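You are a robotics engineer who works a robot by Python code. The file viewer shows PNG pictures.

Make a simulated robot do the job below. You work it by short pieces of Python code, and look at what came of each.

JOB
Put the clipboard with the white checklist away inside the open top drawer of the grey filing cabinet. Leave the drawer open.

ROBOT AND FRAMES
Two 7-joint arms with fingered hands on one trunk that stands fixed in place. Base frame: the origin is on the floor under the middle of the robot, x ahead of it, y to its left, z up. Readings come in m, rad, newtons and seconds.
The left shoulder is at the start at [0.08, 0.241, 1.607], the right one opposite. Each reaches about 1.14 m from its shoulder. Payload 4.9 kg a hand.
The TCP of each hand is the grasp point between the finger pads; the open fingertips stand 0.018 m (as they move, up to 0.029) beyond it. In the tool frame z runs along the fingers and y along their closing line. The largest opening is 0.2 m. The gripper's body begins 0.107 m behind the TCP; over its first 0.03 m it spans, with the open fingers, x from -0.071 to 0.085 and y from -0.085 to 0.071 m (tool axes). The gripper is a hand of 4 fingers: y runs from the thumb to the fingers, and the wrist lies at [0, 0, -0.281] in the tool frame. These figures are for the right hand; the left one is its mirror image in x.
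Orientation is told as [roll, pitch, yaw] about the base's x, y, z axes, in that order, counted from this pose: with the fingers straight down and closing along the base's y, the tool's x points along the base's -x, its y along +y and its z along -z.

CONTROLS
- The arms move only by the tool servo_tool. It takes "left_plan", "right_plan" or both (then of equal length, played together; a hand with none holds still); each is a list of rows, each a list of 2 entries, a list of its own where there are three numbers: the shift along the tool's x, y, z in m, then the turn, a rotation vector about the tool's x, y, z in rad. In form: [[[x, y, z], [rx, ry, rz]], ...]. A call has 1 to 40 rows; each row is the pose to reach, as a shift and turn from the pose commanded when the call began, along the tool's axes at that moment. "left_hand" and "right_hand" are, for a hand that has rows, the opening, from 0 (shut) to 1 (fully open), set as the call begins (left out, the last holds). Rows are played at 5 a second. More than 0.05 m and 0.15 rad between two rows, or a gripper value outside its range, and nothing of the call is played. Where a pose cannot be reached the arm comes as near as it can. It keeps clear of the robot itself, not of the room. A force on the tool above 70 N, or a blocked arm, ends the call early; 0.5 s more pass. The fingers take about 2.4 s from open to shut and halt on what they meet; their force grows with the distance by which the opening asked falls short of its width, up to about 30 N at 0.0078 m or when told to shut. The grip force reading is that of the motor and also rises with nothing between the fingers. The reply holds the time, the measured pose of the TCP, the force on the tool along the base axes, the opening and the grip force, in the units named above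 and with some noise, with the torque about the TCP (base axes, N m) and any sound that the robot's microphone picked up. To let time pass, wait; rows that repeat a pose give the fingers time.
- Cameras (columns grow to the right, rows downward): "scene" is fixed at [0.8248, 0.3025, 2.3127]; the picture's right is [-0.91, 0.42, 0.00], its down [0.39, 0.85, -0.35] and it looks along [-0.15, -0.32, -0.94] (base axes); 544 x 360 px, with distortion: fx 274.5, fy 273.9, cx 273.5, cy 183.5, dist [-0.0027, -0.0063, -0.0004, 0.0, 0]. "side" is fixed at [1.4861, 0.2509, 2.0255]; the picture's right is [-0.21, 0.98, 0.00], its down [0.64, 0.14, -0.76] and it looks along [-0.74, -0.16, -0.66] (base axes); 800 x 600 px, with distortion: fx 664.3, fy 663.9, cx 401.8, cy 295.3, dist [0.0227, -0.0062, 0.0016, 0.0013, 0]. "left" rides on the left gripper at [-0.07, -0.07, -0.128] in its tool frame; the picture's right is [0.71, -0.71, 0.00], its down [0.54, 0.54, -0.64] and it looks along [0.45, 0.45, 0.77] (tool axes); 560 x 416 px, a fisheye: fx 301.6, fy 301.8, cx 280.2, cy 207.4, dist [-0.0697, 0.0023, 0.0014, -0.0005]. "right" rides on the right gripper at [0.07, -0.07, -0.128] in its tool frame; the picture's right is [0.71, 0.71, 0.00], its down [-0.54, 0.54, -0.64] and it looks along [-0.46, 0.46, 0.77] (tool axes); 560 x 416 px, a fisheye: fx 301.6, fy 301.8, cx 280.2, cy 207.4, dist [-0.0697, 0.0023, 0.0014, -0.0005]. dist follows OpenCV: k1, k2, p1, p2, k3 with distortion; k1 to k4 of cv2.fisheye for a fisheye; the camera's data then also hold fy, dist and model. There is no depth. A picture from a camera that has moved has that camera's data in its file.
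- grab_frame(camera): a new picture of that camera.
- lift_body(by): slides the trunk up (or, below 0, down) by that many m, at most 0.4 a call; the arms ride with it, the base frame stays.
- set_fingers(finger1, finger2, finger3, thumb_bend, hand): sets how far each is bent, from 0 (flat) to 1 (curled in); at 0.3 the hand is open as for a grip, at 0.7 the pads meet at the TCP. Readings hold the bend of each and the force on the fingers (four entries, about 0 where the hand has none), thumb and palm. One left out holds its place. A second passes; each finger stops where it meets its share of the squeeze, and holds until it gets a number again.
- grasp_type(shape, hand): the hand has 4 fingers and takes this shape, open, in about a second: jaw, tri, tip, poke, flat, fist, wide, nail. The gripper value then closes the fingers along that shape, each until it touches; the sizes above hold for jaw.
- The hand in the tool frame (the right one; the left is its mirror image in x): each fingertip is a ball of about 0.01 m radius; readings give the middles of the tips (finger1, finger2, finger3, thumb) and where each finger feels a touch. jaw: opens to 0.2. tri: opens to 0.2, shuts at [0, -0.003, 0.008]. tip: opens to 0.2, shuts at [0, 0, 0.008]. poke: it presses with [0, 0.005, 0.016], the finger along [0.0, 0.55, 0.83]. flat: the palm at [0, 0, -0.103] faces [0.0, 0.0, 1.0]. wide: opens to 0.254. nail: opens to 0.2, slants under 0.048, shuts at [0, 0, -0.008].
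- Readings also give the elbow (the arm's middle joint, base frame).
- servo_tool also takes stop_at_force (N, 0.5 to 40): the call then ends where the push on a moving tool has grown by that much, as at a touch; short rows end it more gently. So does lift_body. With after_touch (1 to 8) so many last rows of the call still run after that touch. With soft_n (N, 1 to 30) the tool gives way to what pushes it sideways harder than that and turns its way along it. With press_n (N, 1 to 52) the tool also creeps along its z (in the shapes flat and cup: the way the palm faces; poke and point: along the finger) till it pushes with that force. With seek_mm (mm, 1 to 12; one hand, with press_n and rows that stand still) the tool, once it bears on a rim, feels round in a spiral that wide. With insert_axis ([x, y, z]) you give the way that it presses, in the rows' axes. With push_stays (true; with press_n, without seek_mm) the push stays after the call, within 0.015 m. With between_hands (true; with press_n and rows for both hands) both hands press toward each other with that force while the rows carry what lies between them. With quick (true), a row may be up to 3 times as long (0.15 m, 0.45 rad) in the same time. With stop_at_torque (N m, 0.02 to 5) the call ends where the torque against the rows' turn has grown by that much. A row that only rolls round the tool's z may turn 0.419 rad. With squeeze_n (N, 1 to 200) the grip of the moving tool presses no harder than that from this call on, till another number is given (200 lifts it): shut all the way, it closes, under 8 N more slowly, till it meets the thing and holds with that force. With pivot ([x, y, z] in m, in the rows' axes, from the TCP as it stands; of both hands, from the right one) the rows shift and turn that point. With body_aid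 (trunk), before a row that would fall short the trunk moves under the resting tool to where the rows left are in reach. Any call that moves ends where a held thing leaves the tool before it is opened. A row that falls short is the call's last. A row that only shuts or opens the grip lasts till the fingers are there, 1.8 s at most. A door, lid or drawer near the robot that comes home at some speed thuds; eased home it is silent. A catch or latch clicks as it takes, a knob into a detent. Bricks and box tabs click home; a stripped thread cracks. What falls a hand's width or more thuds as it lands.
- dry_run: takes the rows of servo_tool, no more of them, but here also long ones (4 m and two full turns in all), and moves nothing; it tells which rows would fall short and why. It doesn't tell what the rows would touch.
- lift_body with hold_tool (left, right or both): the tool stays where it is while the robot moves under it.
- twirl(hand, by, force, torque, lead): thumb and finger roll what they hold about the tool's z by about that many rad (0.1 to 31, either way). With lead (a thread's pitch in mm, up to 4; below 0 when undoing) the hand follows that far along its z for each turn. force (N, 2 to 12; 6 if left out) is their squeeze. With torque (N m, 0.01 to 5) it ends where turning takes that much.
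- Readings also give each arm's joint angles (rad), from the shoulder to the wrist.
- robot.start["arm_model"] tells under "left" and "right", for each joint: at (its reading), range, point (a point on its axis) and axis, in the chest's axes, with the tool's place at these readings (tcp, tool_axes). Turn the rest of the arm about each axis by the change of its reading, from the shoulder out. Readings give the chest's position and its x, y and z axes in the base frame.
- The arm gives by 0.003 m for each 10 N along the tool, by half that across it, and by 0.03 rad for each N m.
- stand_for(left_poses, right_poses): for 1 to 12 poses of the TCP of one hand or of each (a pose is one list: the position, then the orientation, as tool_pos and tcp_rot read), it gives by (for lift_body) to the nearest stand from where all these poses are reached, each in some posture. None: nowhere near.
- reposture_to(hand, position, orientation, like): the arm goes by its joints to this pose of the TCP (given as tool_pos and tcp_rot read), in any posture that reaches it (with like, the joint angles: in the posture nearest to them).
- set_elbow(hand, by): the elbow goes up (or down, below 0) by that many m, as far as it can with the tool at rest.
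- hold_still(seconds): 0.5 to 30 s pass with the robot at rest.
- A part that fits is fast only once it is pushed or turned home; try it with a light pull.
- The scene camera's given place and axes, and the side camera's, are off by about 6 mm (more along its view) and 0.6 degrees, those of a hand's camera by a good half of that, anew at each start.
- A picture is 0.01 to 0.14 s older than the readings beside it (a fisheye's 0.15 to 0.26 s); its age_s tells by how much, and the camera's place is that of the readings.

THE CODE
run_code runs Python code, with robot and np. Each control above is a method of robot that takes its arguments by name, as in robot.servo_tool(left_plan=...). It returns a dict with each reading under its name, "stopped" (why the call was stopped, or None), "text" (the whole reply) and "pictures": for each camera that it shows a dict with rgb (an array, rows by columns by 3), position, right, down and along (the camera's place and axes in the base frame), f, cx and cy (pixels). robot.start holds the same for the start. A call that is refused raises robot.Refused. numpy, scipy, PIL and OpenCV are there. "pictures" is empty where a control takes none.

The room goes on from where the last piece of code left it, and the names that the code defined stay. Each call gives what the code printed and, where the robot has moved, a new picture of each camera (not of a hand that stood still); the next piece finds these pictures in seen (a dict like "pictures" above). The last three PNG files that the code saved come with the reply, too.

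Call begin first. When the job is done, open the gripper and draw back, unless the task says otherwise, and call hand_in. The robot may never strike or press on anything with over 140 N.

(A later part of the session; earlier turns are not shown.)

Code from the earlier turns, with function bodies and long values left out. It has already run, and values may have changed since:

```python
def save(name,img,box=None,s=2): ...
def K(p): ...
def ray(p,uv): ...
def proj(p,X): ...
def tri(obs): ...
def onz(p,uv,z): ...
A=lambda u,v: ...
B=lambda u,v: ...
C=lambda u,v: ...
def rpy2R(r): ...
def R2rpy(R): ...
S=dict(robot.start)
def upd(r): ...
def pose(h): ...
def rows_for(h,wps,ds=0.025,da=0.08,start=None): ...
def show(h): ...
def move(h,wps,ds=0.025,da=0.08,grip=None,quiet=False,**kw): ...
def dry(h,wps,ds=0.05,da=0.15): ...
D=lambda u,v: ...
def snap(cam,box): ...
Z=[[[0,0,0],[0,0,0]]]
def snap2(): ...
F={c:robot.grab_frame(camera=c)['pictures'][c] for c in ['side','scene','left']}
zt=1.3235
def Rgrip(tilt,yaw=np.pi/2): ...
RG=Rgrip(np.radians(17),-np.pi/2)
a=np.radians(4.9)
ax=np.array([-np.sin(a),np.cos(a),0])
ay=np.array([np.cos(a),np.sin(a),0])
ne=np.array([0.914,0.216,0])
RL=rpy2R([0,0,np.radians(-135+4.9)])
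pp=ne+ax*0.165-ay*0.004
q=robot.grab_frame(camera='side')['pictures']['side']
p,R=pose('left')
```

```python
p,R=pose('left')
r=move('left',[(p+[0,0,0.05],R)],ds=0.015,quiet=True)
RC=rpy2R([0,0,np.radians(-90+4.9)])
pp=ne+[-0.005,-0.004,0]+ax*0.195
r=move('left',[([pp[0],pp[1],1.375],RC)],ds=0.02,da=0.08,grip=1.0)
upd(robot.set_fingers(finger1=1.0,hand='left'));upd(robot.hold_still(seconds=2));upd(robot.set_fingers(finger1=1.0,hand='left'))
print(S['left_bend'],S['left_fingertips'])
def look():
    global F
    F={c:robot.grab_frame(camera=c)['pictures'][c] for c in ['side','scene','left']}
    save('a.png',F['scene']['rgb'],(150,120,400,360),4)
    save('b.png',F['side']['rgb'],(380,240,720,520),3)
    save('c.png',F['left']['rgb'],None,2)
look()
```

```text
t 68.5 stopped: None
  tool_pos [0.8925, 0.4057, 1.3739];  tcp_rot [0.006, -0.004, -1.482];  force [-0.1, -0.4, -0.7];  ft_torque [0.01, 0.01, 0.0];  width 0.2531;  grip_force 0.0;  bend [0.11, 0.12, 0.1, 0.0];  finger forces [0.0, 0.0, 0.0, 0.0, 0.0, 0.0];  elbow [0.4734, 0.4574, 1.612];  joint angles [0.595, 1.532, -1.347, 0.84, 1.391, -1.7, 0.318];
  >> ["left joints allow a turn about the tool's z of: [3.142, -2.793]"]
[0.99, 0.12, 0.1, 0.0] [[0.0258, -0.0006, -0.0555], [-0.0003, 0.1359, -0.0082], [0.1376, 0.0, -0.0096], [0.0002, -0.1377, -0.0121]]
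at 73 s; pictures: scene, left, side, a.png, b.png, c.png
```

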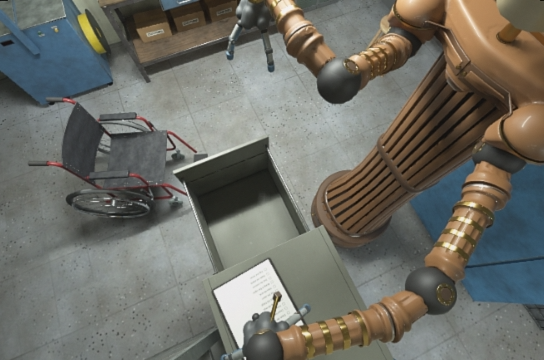

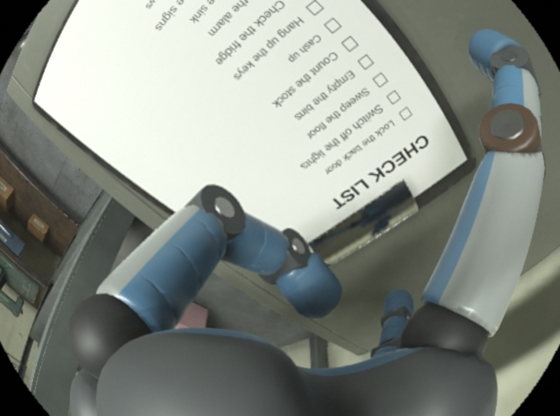

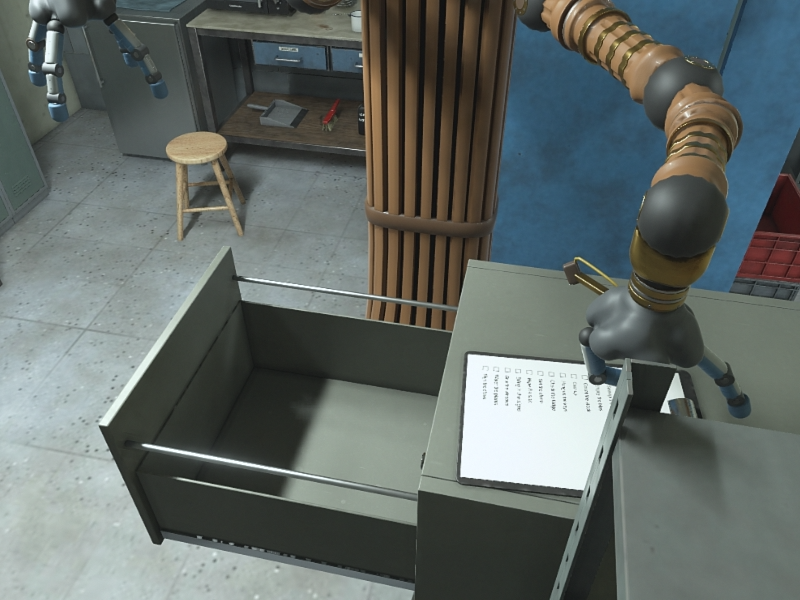

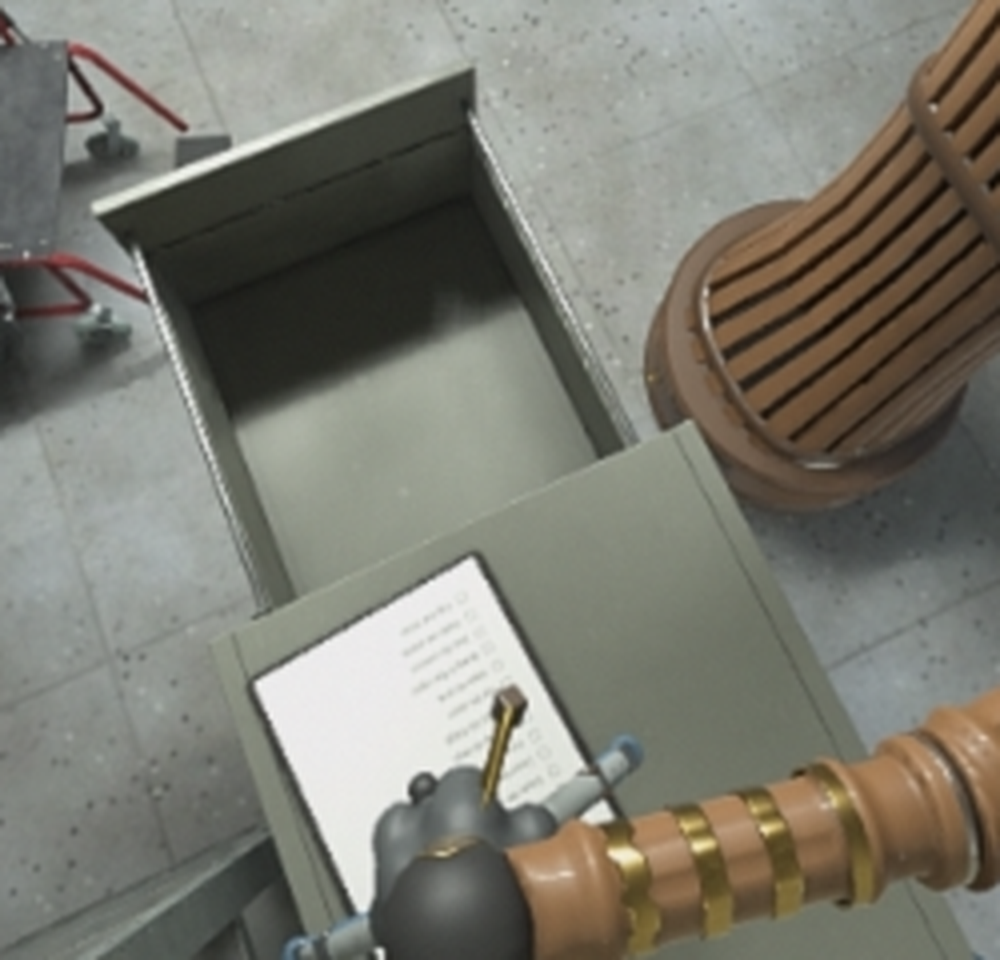

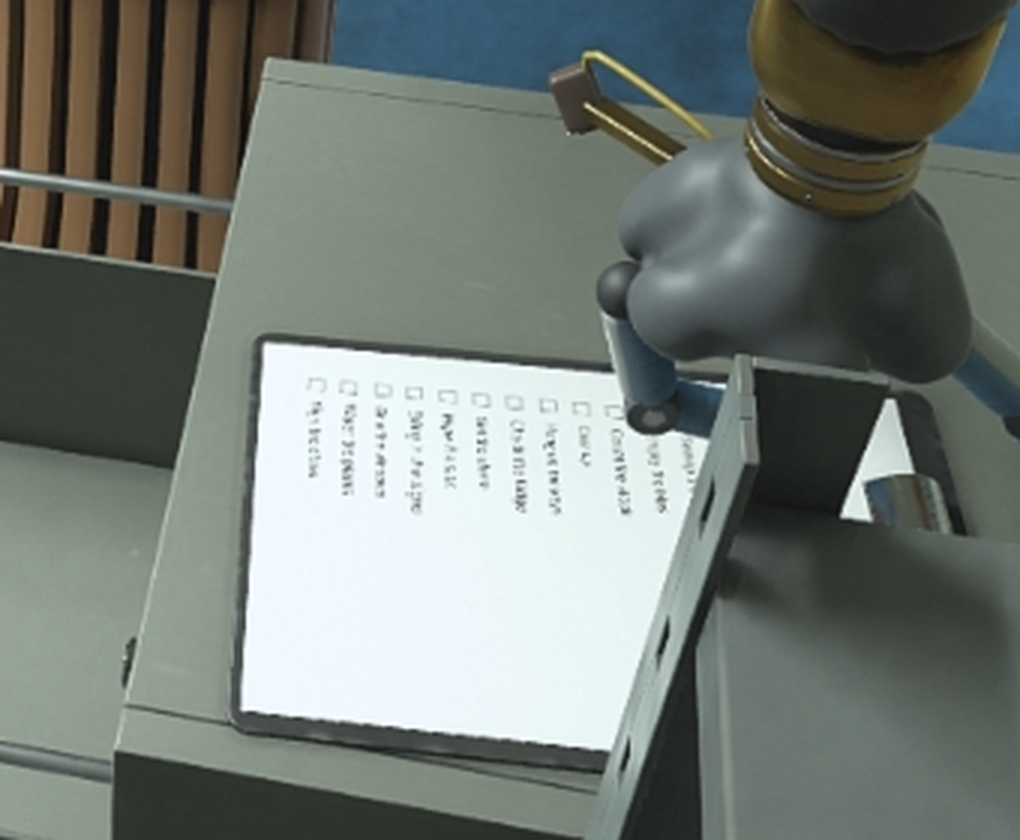

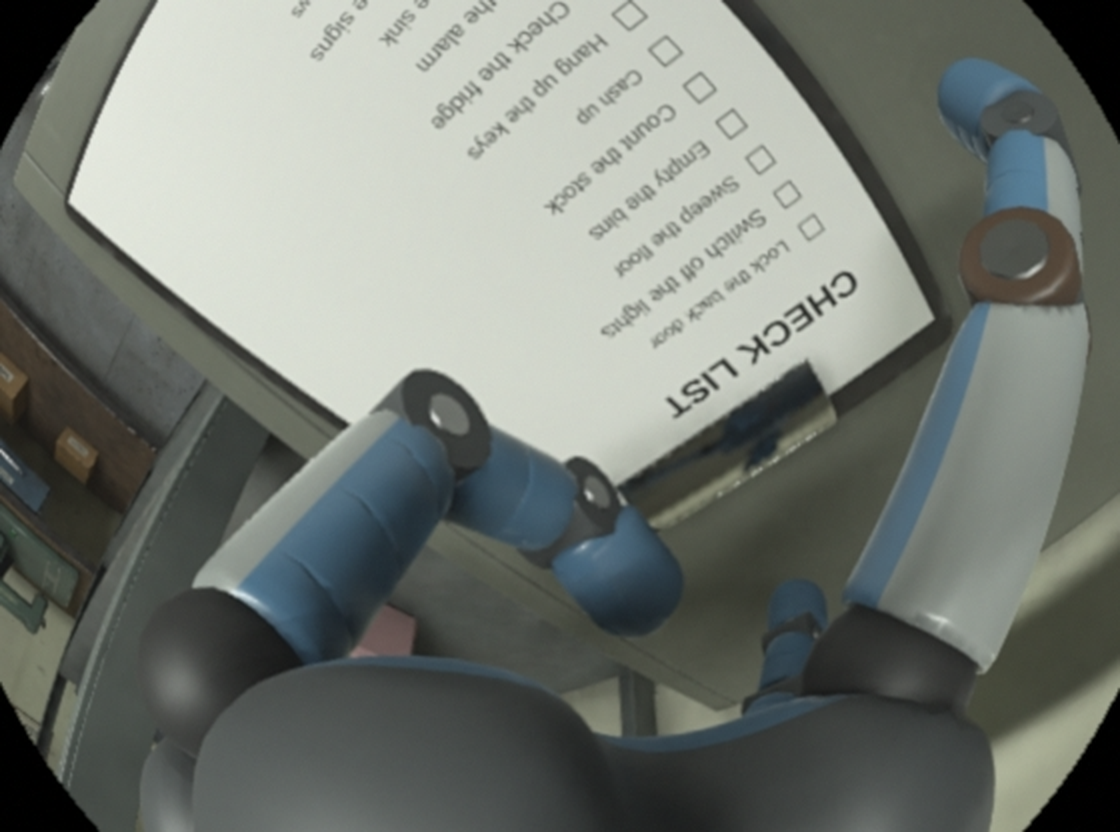

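```python
def tips(h='left'):
    p,R=pose(h); return p+np.array(S[h+'_fingertips'])@R.T
for n,obs in dict(p1=[(F['scene'],A(473,555)),(F['side'],B(262,342))],
                  p2=[(F['scene'],A(254,685)),(F['side'],B(242,712)),(F['left'],D(69,202))],
                  p3=[(F['side'],B(895,398)),(F['left'],D(934,320))],
                  edgeA=[(F['left'],D(722,0)),(F['left'],D(870,160)),(F['left'],D(948,325))],
                  far=[(F['left'],D(940,345)),(F['left'],D(838,416))],
                  clip=[(F['left'],D(808,360)),(F['left'],D(618,486))]).items():
    print(n,[onz(p,uv,zt) for p,uv in obs])
print(tips())
print(proj(F['left'],tips())*2)
print(proj(F['side'],tips()))
```

```text
p1 [array([0.803 , 0.2081, 1.3235]), array([0.8023, 0.2033, 1.3235])]
p2 [array([1.0138, 0.2271, 1.3235]), array([1.0116, 0.2233, 1.3235]), array([1.0094, 0.2247, 1.3235])]
p3 [array([0.7761, 0.4998, 1.3235]), array([0.778 , 0.5027, 1.3235])]
edgeA [array([0.7892, 0.3547, 1.3235]), array([0.7759, 0.4258, 1.3235]), array([0.7724, 0.5096, 1.3235])]
far [array([0.7793, 0.517 , 1.3235]), array([0.8357, 0.5207, 1.3235])]
clip [array([0.8348, 0.4847, 1.3235]), array([0.9329, 0.492 , 1.3235])]
[[0.8894 0.4315 1.4291]
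 [1.0279 0.417  1.3826]
 [0.8808 0.5429 1.383 ]
 [0.7552 0.3944 1.3851]]
[[640.4801 598.3675]
 [320.6395 590.9332]
 [800.3454 597.0385]
 [982.1418  96.1415]]
[[651.4229 372.0488]
 [636.4746 490.5375]
 [736.5535 406.7382]
 [609.3211 319.8371]]
at 73 s; pictures: none, as the robot has not moved
```

```python
RC=rpy2R([0,0,np.radians(-90+5.1)])
r=move('left',[([0.891,0.406,1.34],RC)],ds=0.012,quiet=True)
r=move('left',[([0.891,0.406,1.308],RC)],ds=0.002,stop_at_force=2.0)
print(tips(),S.get('left_touch'))
look()
```

```text
t 77.6 stopped: stopped in row 13 (left hand): the force on the tool changed by as much as was asked; the commanded pose now lies on the row's line, as far along as the tool got
  tool_pos [0.8915, 0.4063, 1.3205];  tcp_rot [0.002, 0.001, -1.483];  force [-0.5, -0.8, 1.6];  ft_torque [0.04, -0.17, -0.02];  width 0.1316;  grip_force 1.0;  bend [1.0, 0.12, 0.1, 0.0];  finger forces [0.0, 1.1, 0.2, 0.0, 0.0, 0.0];  elbow [0.4715, 0.4563, 1.5834];  joint angles [0.597, 1.491, -1.401, 0.84, 1.393, -1.635, 0.316];
  >> ["left joints allow a turn about the tool's z of: [3.316, -2.618]", "stopped in row 13 (left hand): the force on the tool changed by as much as was asked; the commanded pose now lies on the row's line, as far along as the tool got"]
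[[0.8895 0.4321 1.3778]
 [1.0269 0.4179 1.329 ]
 [0.8798 0.5448 1.3293]
 [0.7543 0.3944 1.3323]] [None, [0.0003, 0.136, 0.0003], None, None]
at 78 s; pictures: scene, left, side, a.png, b.png, c.png
```

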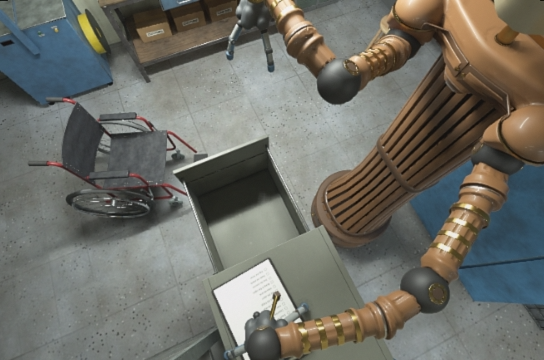

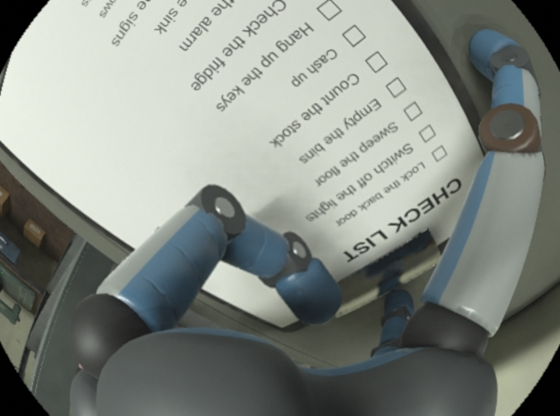

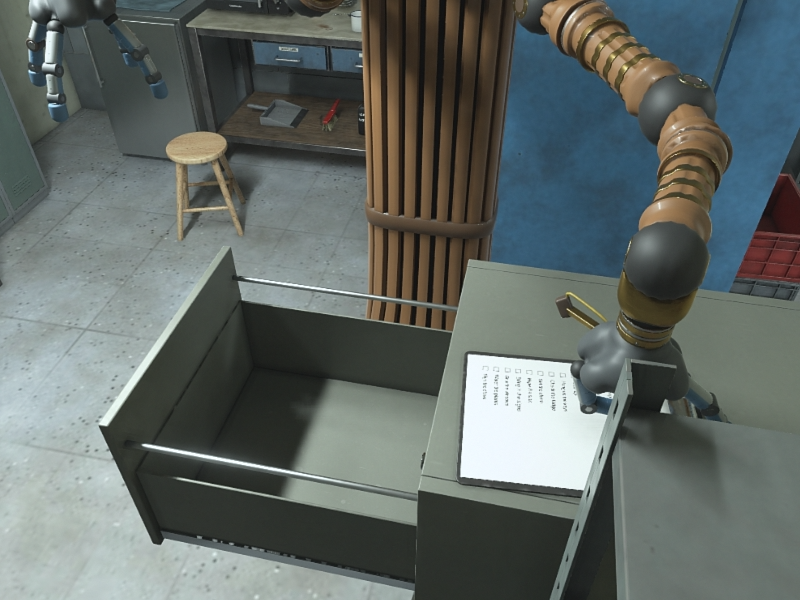

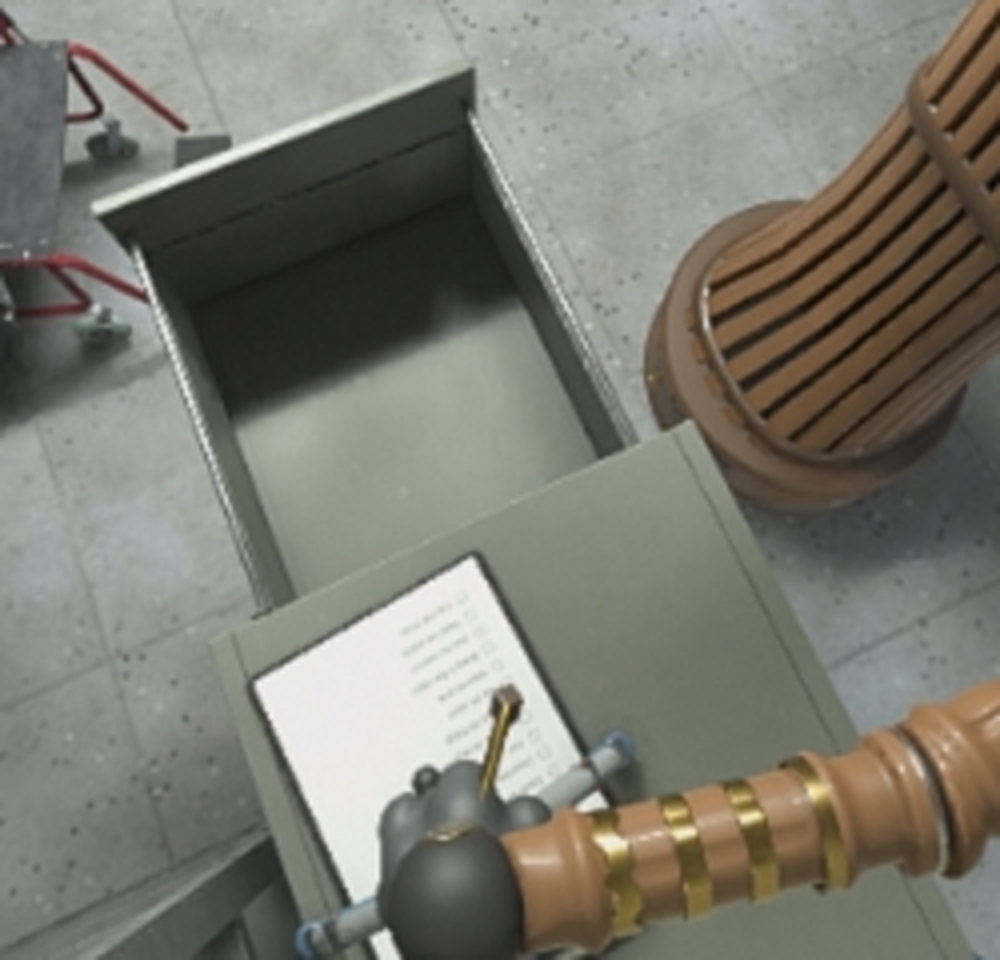

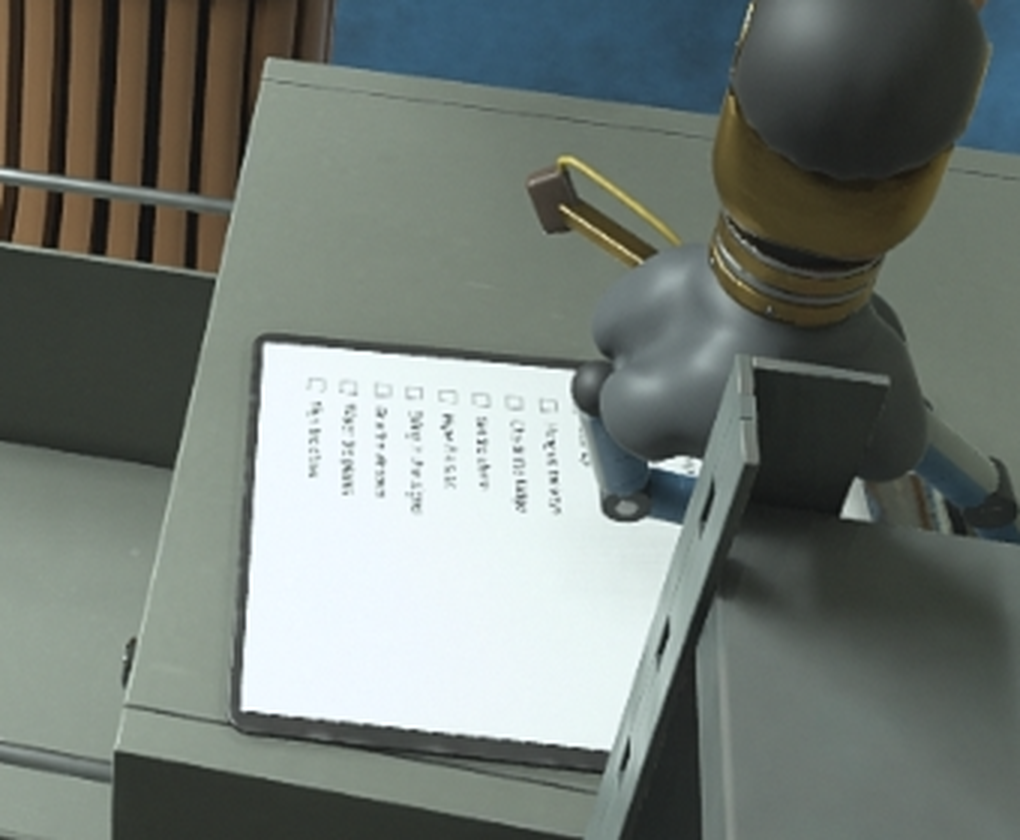

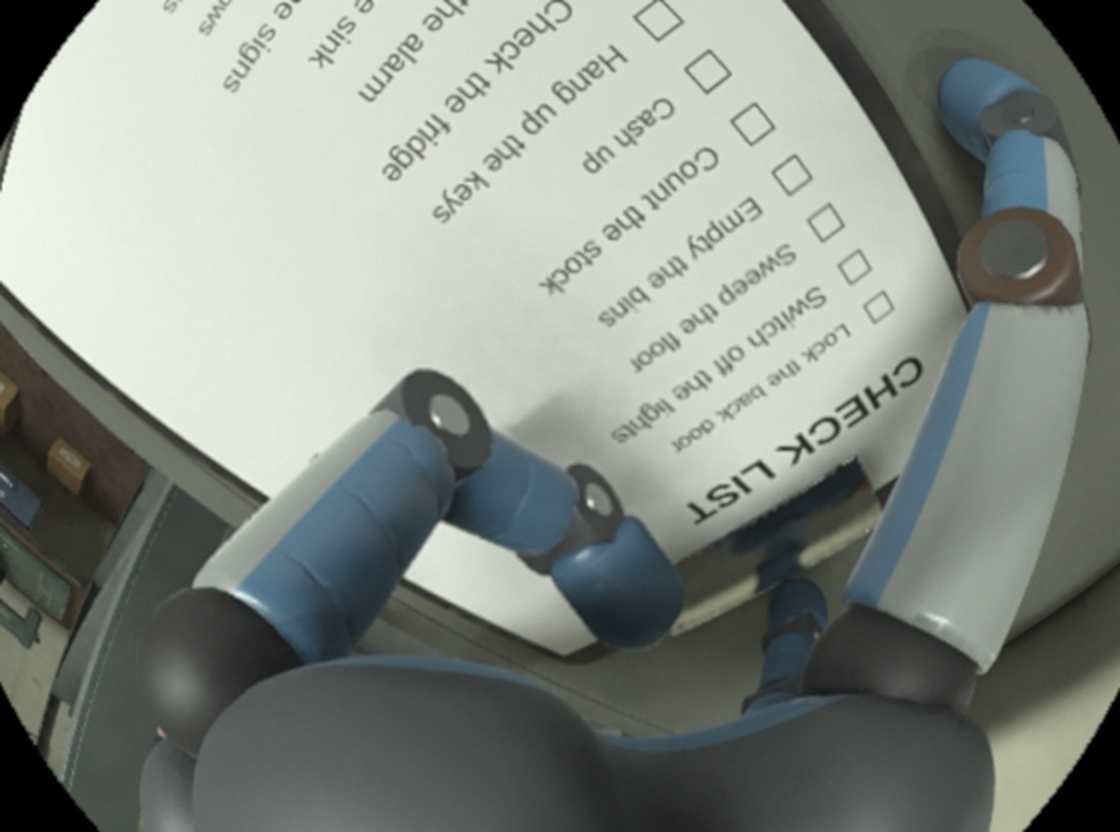

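```python
r=move('left',[([0.891,0.406,1.3325],RC)],ds=0.006,quiet=True)
upd(robot.set_fingers(finger2=0.21,finger3=0.21,thumb_bend=0.21,hand='left'));show('left');print(S['left_fingertips'],S.get('left_touch'))
r=upd(robot.servo_tool(left_plan=Z*6,press_n=3)); show('left');print(tips(),S.get('left_touch'))
p,R=pose('left')
r=move('left',[(p+[-0.02,-0.025,0],R)],ds=0.004,press_n=3)
print(tips(),S.get('left_touch'))
look()
```

```text
t 79.8 stopped: None
  tool_pos [0.8901, 0.407, 1.3351];  tcp_rot [-0.014, 0.005, -1.476];  force [-0.9, 0.9, 3.7];  ft_torque [0.29, 0.2, 0.05];  width 0.123;  grip_force 2.0;  bend [1.0, 0.21, 0.22, 0.3];  finger forces [0.0, 0.0, 3.2, 0.1, 1.1, 0.0];  elbow [0.4745, 0.4527, 1.5908];  joint angles [0.583, 1.506, -1.393, 0.813, 1.398, -1.665, 0.312];
[[0.0259, 0.0004, -0.0573], [-0.0006, 0.1244, -0.0001], [0.1212, -0.0009, 0.0025], [0.0006, -0.1204, 0.0053]] [None, None, [0.1198, 0.0002, 0.007], [-0.0004, -0.1143, 0.0126]]
t 80.5 stopped: stopped in row 2 (left hand): the held thing left the tool; the commanded pose is now the measured one
  tool_pos [0.8925, 0.4048, 1.3318];  tcp_rot [-0.006, 0.01, -1.474];  force [0.0, -0.1, -0.3];  ft_torque [-0.01, -0.01, 0.0];  width 0.1281;  grip_force 0.0;  bend [1.0, 0.21, 0.2, 0.21];  finger forces [0.0, 0.0, 0.1, 0.0, 0.0, 0.1];  elbow [0.4725, 0.4565, 1.591];  joint angles [0.588, 1.504, -1.395, 0.833, 1.395, -1.66, 0.326];
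[[0.8908 0.4301 1.3894]
 [1.0164 0.4162 1.3311]
 [0.8805 0.5308 1.3331]
 [0.7644 0.3923 1.3331]] [None, None, [0.1198, 0.0002, 0.007], [-0.0004, -0.1143, 0.0126]]
t 82.7 stopped: None
  tool_pos [0.8718, 0.3801, 1.3312];  tcp_rot [0.002, 0.017, -1.477];  force [1.2, 0.6, 4.6];  ft_torque [0.24, -0.24, -0.1];  width 0.1277;  grip_force 1.6;  bend [1.0, 0.22, 0.22, 0.31];  finger forces [0.0, 2.1, 2.3, 0.0, 0.0, 0.0];  elbow [0.461, 0.4731, 1.5811];  joint angles [0.641, 1.485, -1.389, 1.0, 1.381, -1.677, 0.438];
  >> ["left joints allow a turn about the tool's z of: [3.316, -2.618]"]
[[0.8697 0.4049 1.3889]
 [0.9916 0.3907 1.328 ]
 [0.8576 0.5016 1.3315]
 [0.7445 0.368  1.3322]] [None, [-0.0011, 0.1155, 0.0078], [0.1189, -0.0033, 0.0054], None]
at 83 s; pictures: scene, left, side, a.png, b.png, c.png
```

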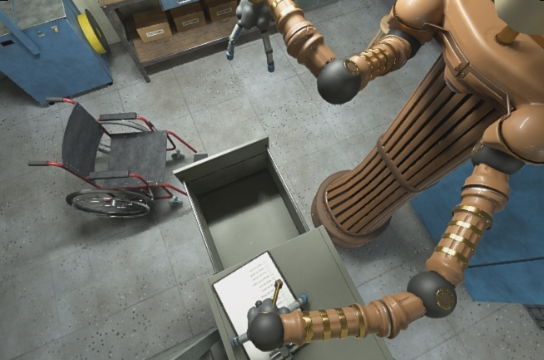

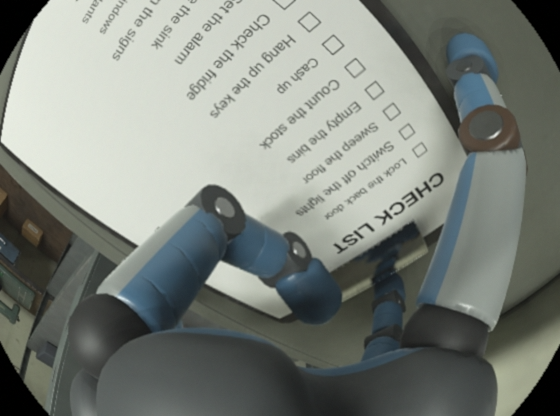

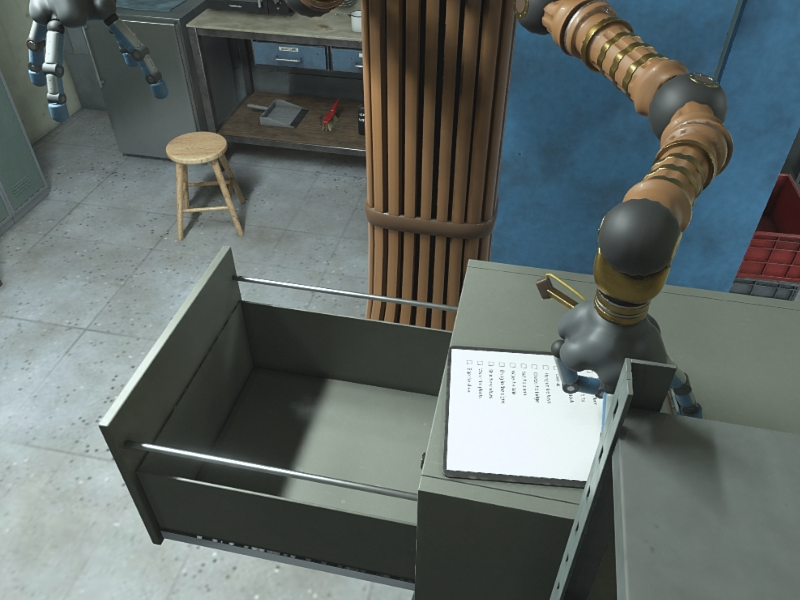

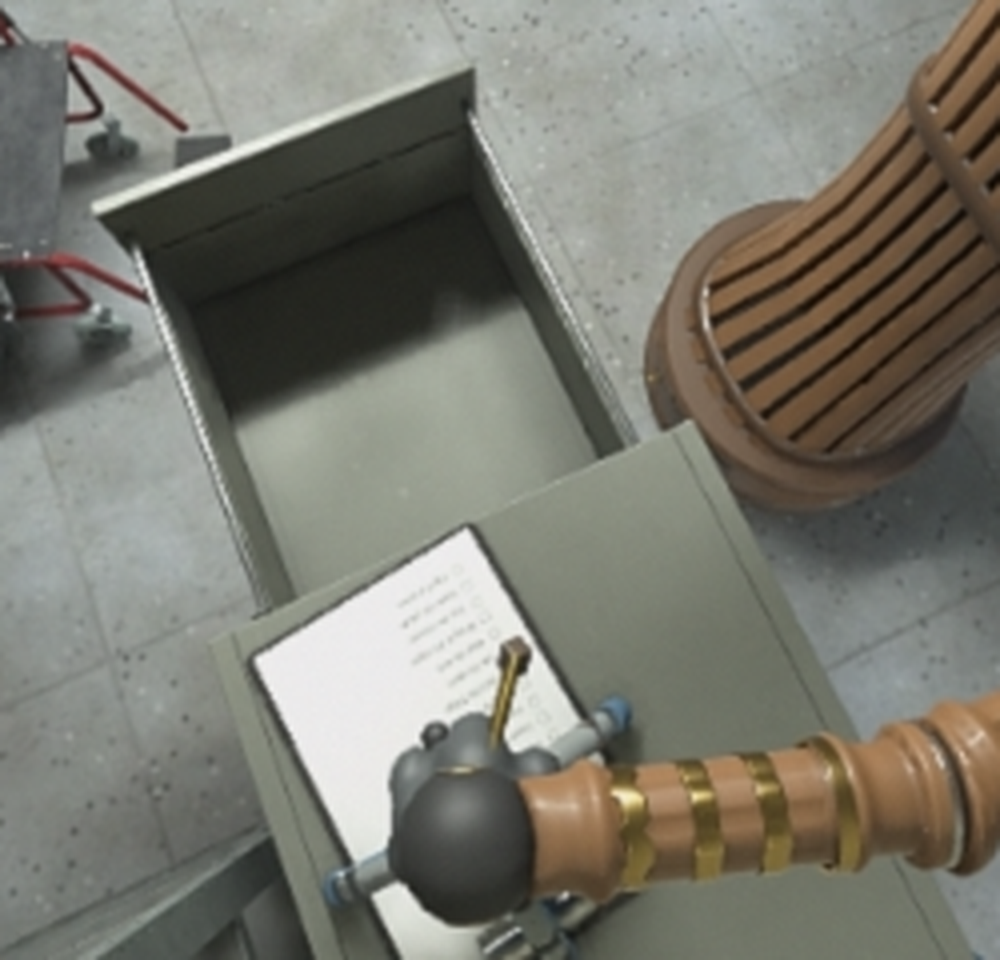

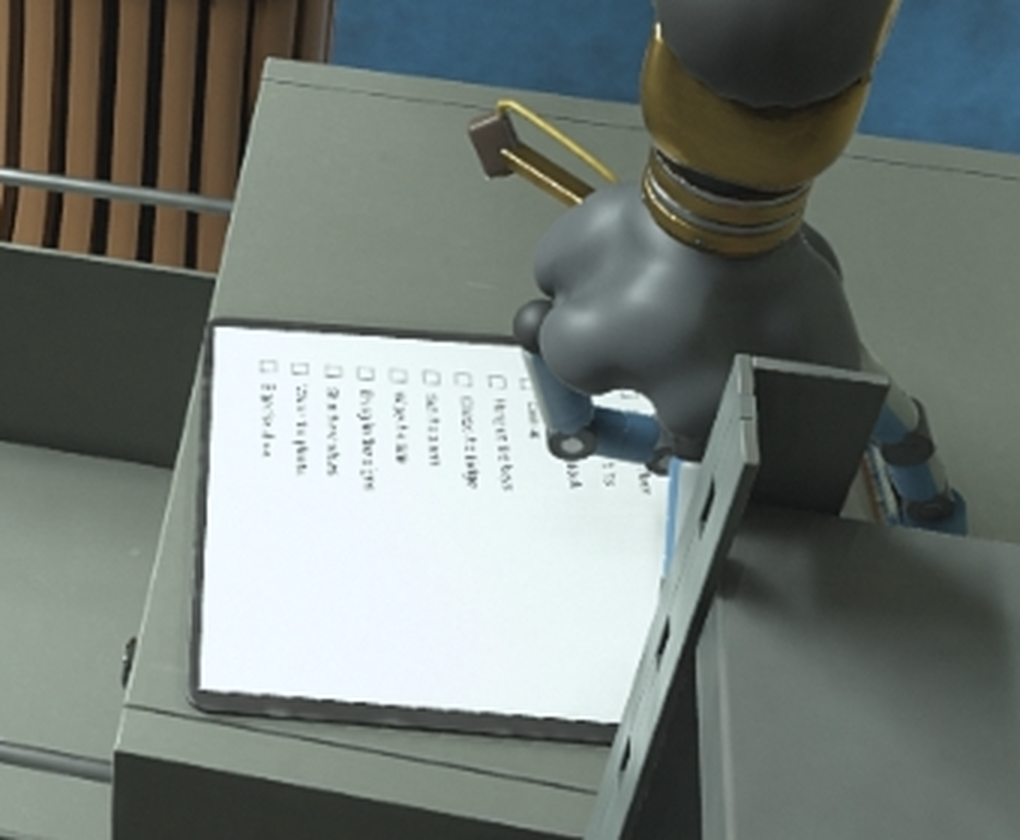

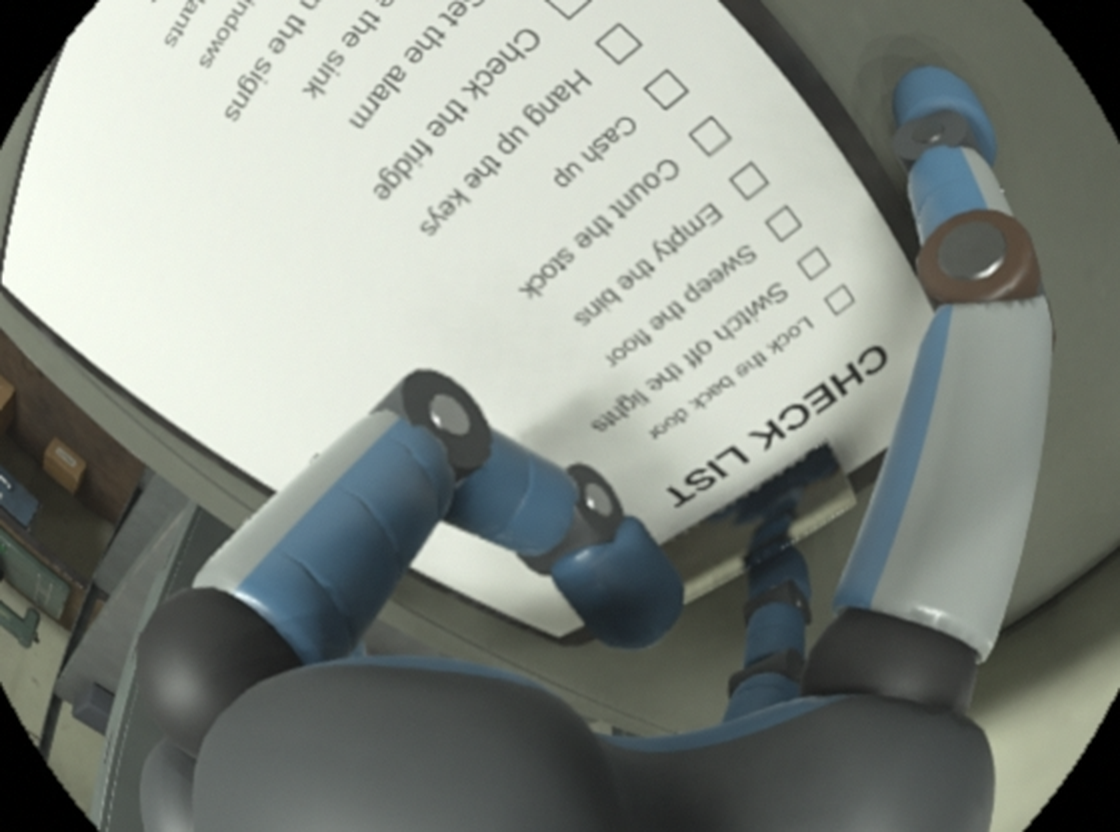

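```python
def board(p1s,p2s):
    p1=np.mean([onz(p,uv,zt) for p,uv in p1s],0);p2=np.mean([onz(p,uv,zt) for p,uv in p2s],0)
    a=np.arctan2(p2[1]-p1[1],p2[0]-p1[0]); ax=np.array([-np.sin(a),np.cos(a),0]); ay=np.array([np.cos(a),np.sin(a),0])
    ne=(p1+p2)/2-0.003*ax; print('p1',p1,'p2',p2,'yaw',np.degrees(a),'near-edge mid',ne); return ne,a,ax,ay
ne,a,ax,ay=board([(F['scene'],A(466,526)),(F['side'],B(214,325))],[(F['scene'],A(253,660)),(F['side'],B(200,690))])
p,R=pose('left')
r=move('left',[(p+[0,0.004,0.045],R)],ds=0.012,quiet=True)
upd(robot.grasp_type(shape='jaw',hand='left'))
RP=rpy2R([0,0,-np.pi/4+a])
pp=ne+ax*(0.315+0.022-0.078)
r=move('left',[([pp[0],pp[1],1.375],RP)],ds=0.02,da=0.07,grip=1.0)
upd(robot.set_fingers(finger1=0.1,thumb_bend=0.1,hand='left'))
r=move('left',[([pp[0],pp[1],1.352],RP)],ds=0.01,quiet=True)
print(tips())
look()
```

```text
p1 [0.797  0.1808 1.3235] p2 [1.0062 0.2065 1.3235] yaw 7.014716693082845 near-edge mid [0.902  0.1907 1.3235]
t 87.4 stopped: None
  tool_pos [0.8701, 0.4469, 1.3738];  tcp_rot [0.005, 0.001, -0.665];  force [-0.8, 0.4, 0.3];  ft_torque [0.01, 0.01, 0.01];  width 0.1994;  grip_force 0.1;  bend [0.3, 0.3, 0.3, 0.29];  finger forces [0.1, 0.0, 0.0, 0.0, 0.0, 0.0];  elbow [0.4553, 0.4908, 1.6018];  joint angles [0.679, 1.529, -1.328, 0.915, 1.379, -1.731, 1.119];
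  >> ["left joints allow a turn about the tool's z of: [4.014, -1.92]"]
[[0.9799 0.3616 1.3623]
 [0.9384 0.5343 1.3464]
 [0.7847 0.5152 1.3452]
 [0.785  0.3385 1.3626]]
at 89 s; pictures: scene, left, side, a.png, b.png, c.png
```

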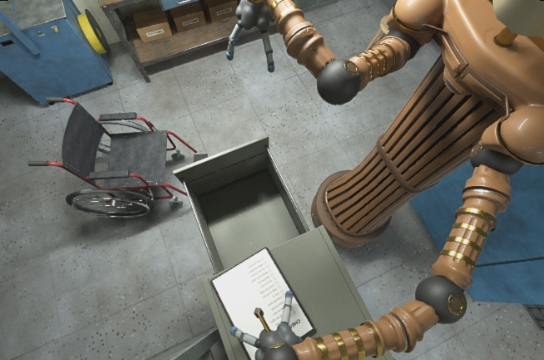

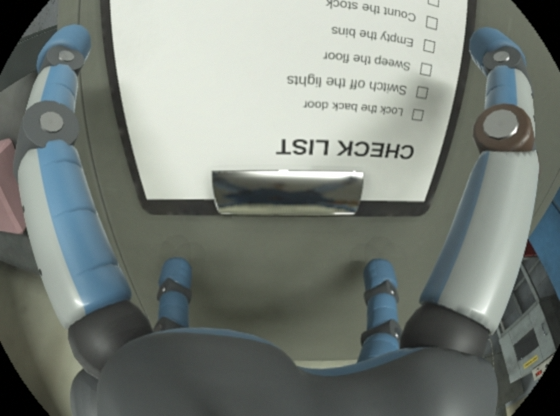

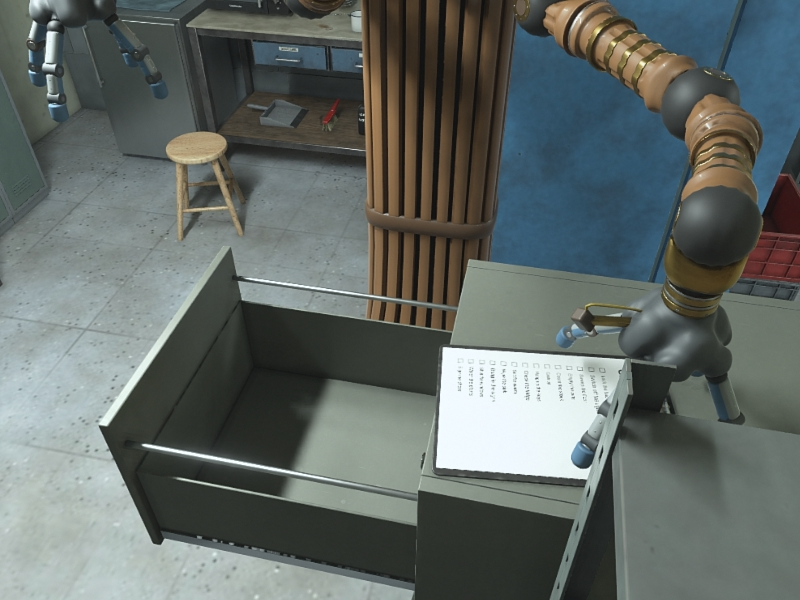

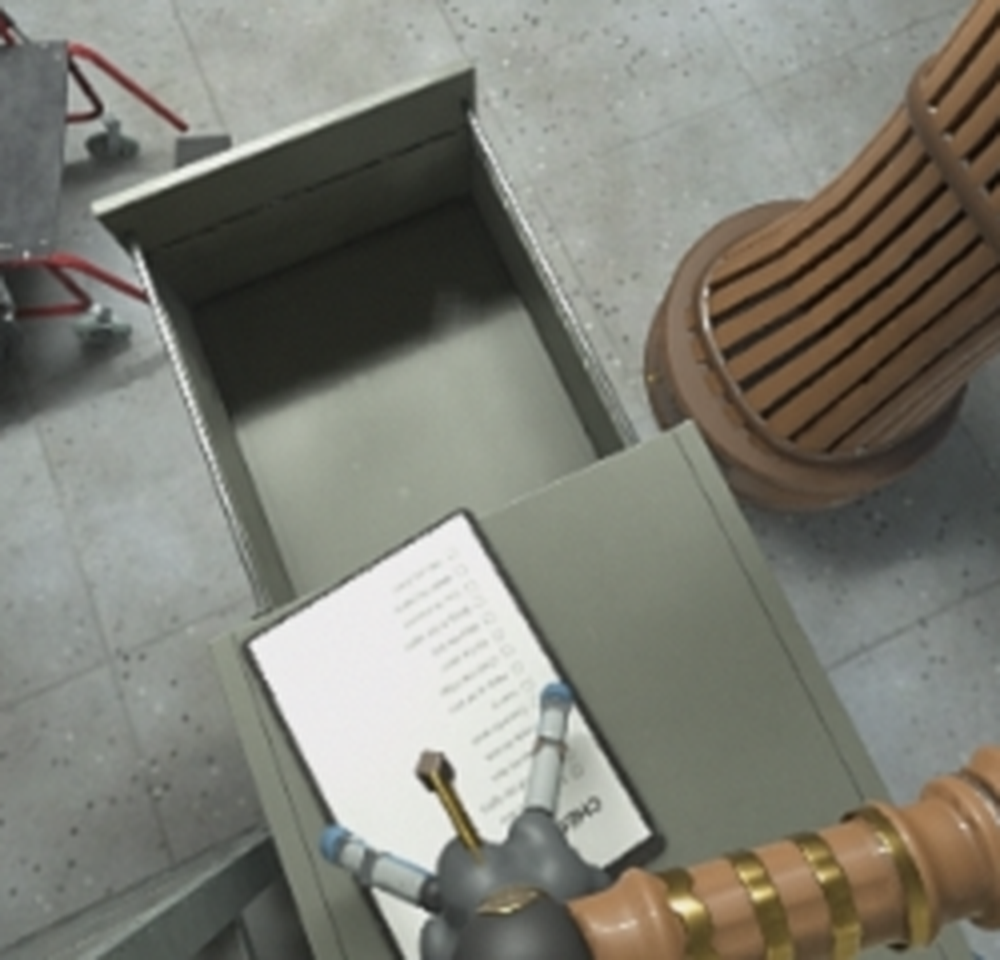

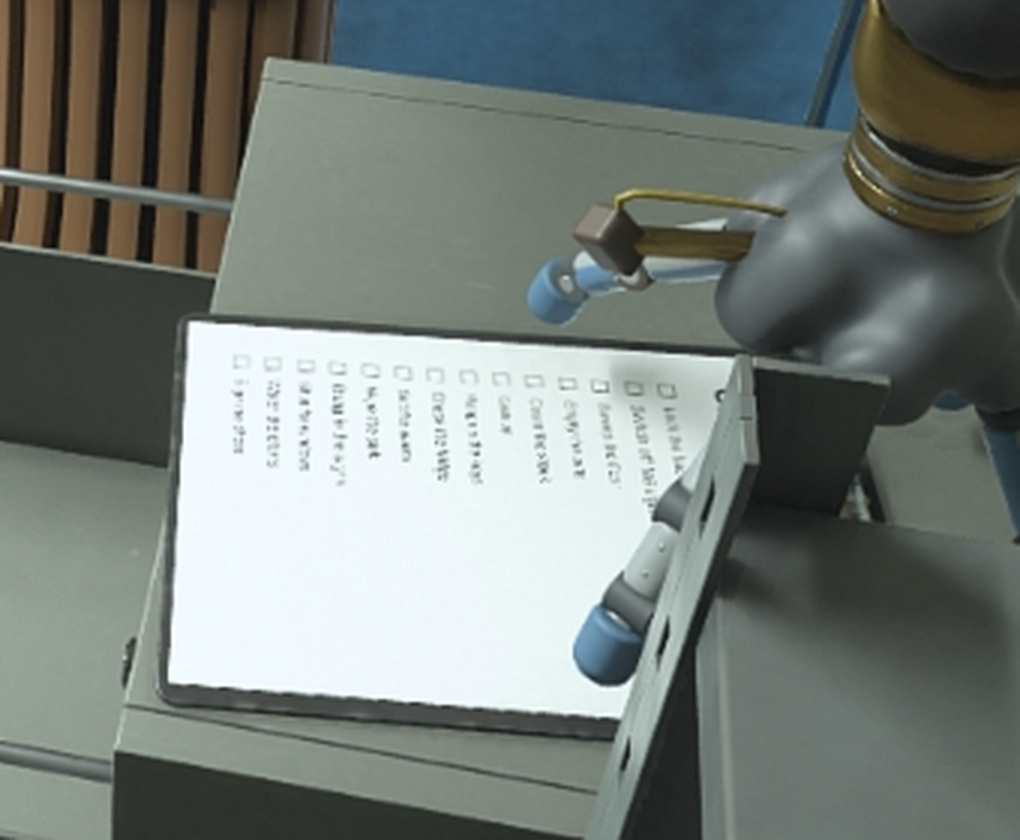

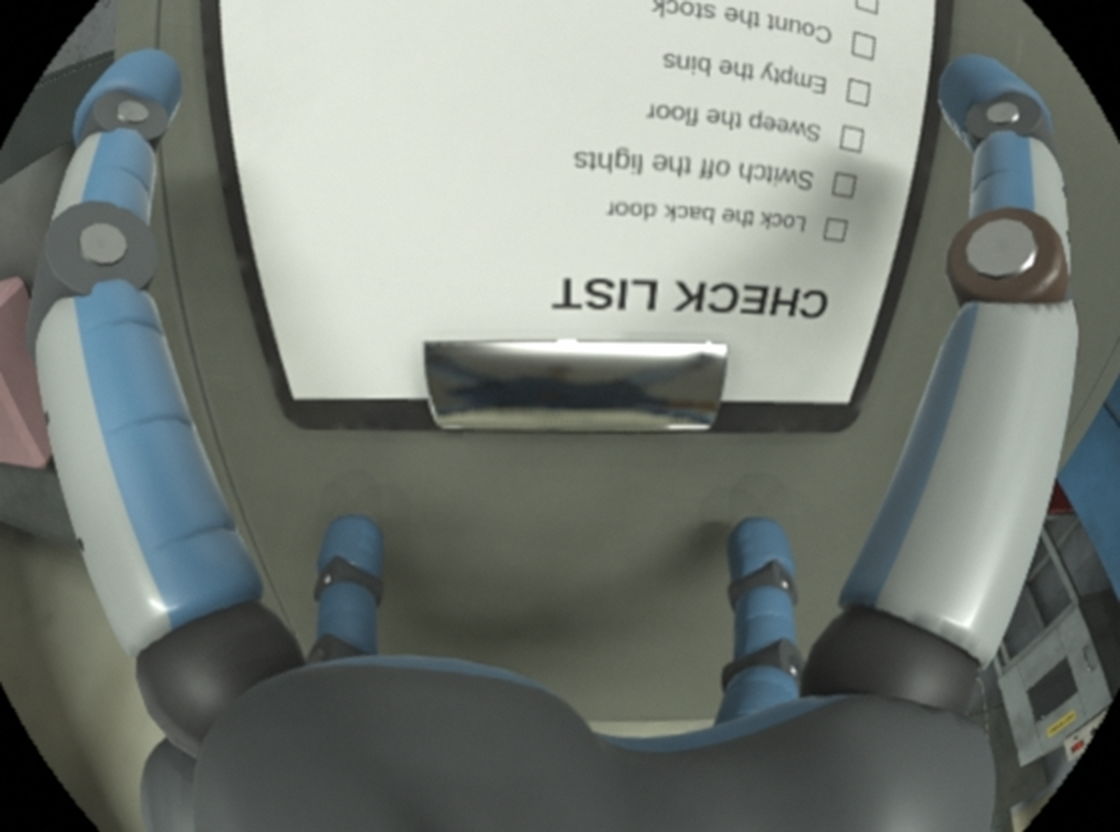

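```python
fe=[onz(F['left'],D(*uv),1.3235) for uv in [(300,429),(845,432)]]; print(fe,[onz(F['left'],D(*uv),1.3235) for uv in [(284,410),(861,410),(294,399),(850,403)]])
ne,a,ax,ay=board([(F['scene'],A(463,514)),(F['side'],B(188,321))],[(F['scene'],A(248,646)),(F['side'],B(168,683))])
p,R=pose('left')
r=move('left',[(p*[1,1,0]+[0,0,1.326],RP)],ds=0.002,stop_at_force=2.0)
print(tips())
p,R=pose('left')
r=move('left',[(p-ax*0.025,RP),([0.868,0.365,p[2]],rpy2R([0,0,-np.pi/4+np.radians(2.5)]))],ds=0.004,press_n=2.5)
print(tips(),S.get('left_touch'))
look()
```

```text
[array([0.9649, 0.5002, 1.3235]), array([0.7568, 0.477 , 1.3235])] [array([0.9702, 0.4913, 1.3235]), array([0.7545, 0.4656, 1.3235]), array([0.9648, 0.4855, 1.3235]), array([0.7611, 0.463 , 1.3235])]
p1 [0.796  0.169  1.3235] p2 [1.0059 0.1936 1.3235] yaw 6.6963250908240495 near-edge mid [0.9013 0.1783 1.3235]
t 91.8 stopped: stopped in row 10 (left hand): the force on the tool changed by as much as was asked; the commanded pose now lies on the row's line, as far along as the tool got
  tool_pos [0.8704, 0.4472, 1.3377];  tcp_rot [-0.001, 0.001, -0.664];  force [-0.5, -0.5, 1.4];  ft_torque [0.04, -0.06, 0.01];  width 0.1815;  grip_force 0.5;  bend [0.1, 0.3, 0.3, 0.0];  finger forces [0.0, 0.9, 0.2, 0.1, 0.1, 0.0];  elbow [0.4501, 0.492, 1.5784];  joint angles [0.679, 1.48, -1.33, 0.908, 1.349, -1.7, 1.11];
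  >> ["left joints allow a turn about the tool's z of: [4.014, -1.92]", "stopped in row 10 (left hand): the force on the tool changed by as much as was asked; the commanded pose now lies on the row's line, as far along as the tool got"]
[[0.9798 0.3616 1.3468]
 [0.9381 0.5341 1.3301]
 [0.7841 0.5153 1.3295]
 [0.7849 0.3383 1.3475]]
t 96.7 stopped: None
  tool_pos [0.8682, 0.3665, 1.3364];  tcp_rot [0.004, 0.004, -0.737];  force [-0.5, 1.4, 3.1];  ft_torque [0.22, 0.01, 0.01];  width 0.1815;  grip_force 1.5;  bend [0.1, 0.29, 0.29, 0.0];  finger forces [0.0, 1.8, 1.3, 0.0, 0.0, 0.0];  elbow [0.4647, 0.4727, 1.5639];  joint angles [0.632, 1.45, -1.311, 1.033, 1.323, -1.726, 1.197];
  >> ["left joints allow a turn about the tool's z of: [4.189, -1.92]"]
[[0.9711 0.2731 1.345 ]
 [0.9426 0.4501 1.3293]
 [0.7867 0.4417 1.3285]
 [0.775  0.264  1.3455]] [None, [-0.0021, 0.1095, 0.0148], [0.1098, 0.0003, 0.016], None]
at 97 s; pictures: scene, left, side, a.png, b.png, c.png
```

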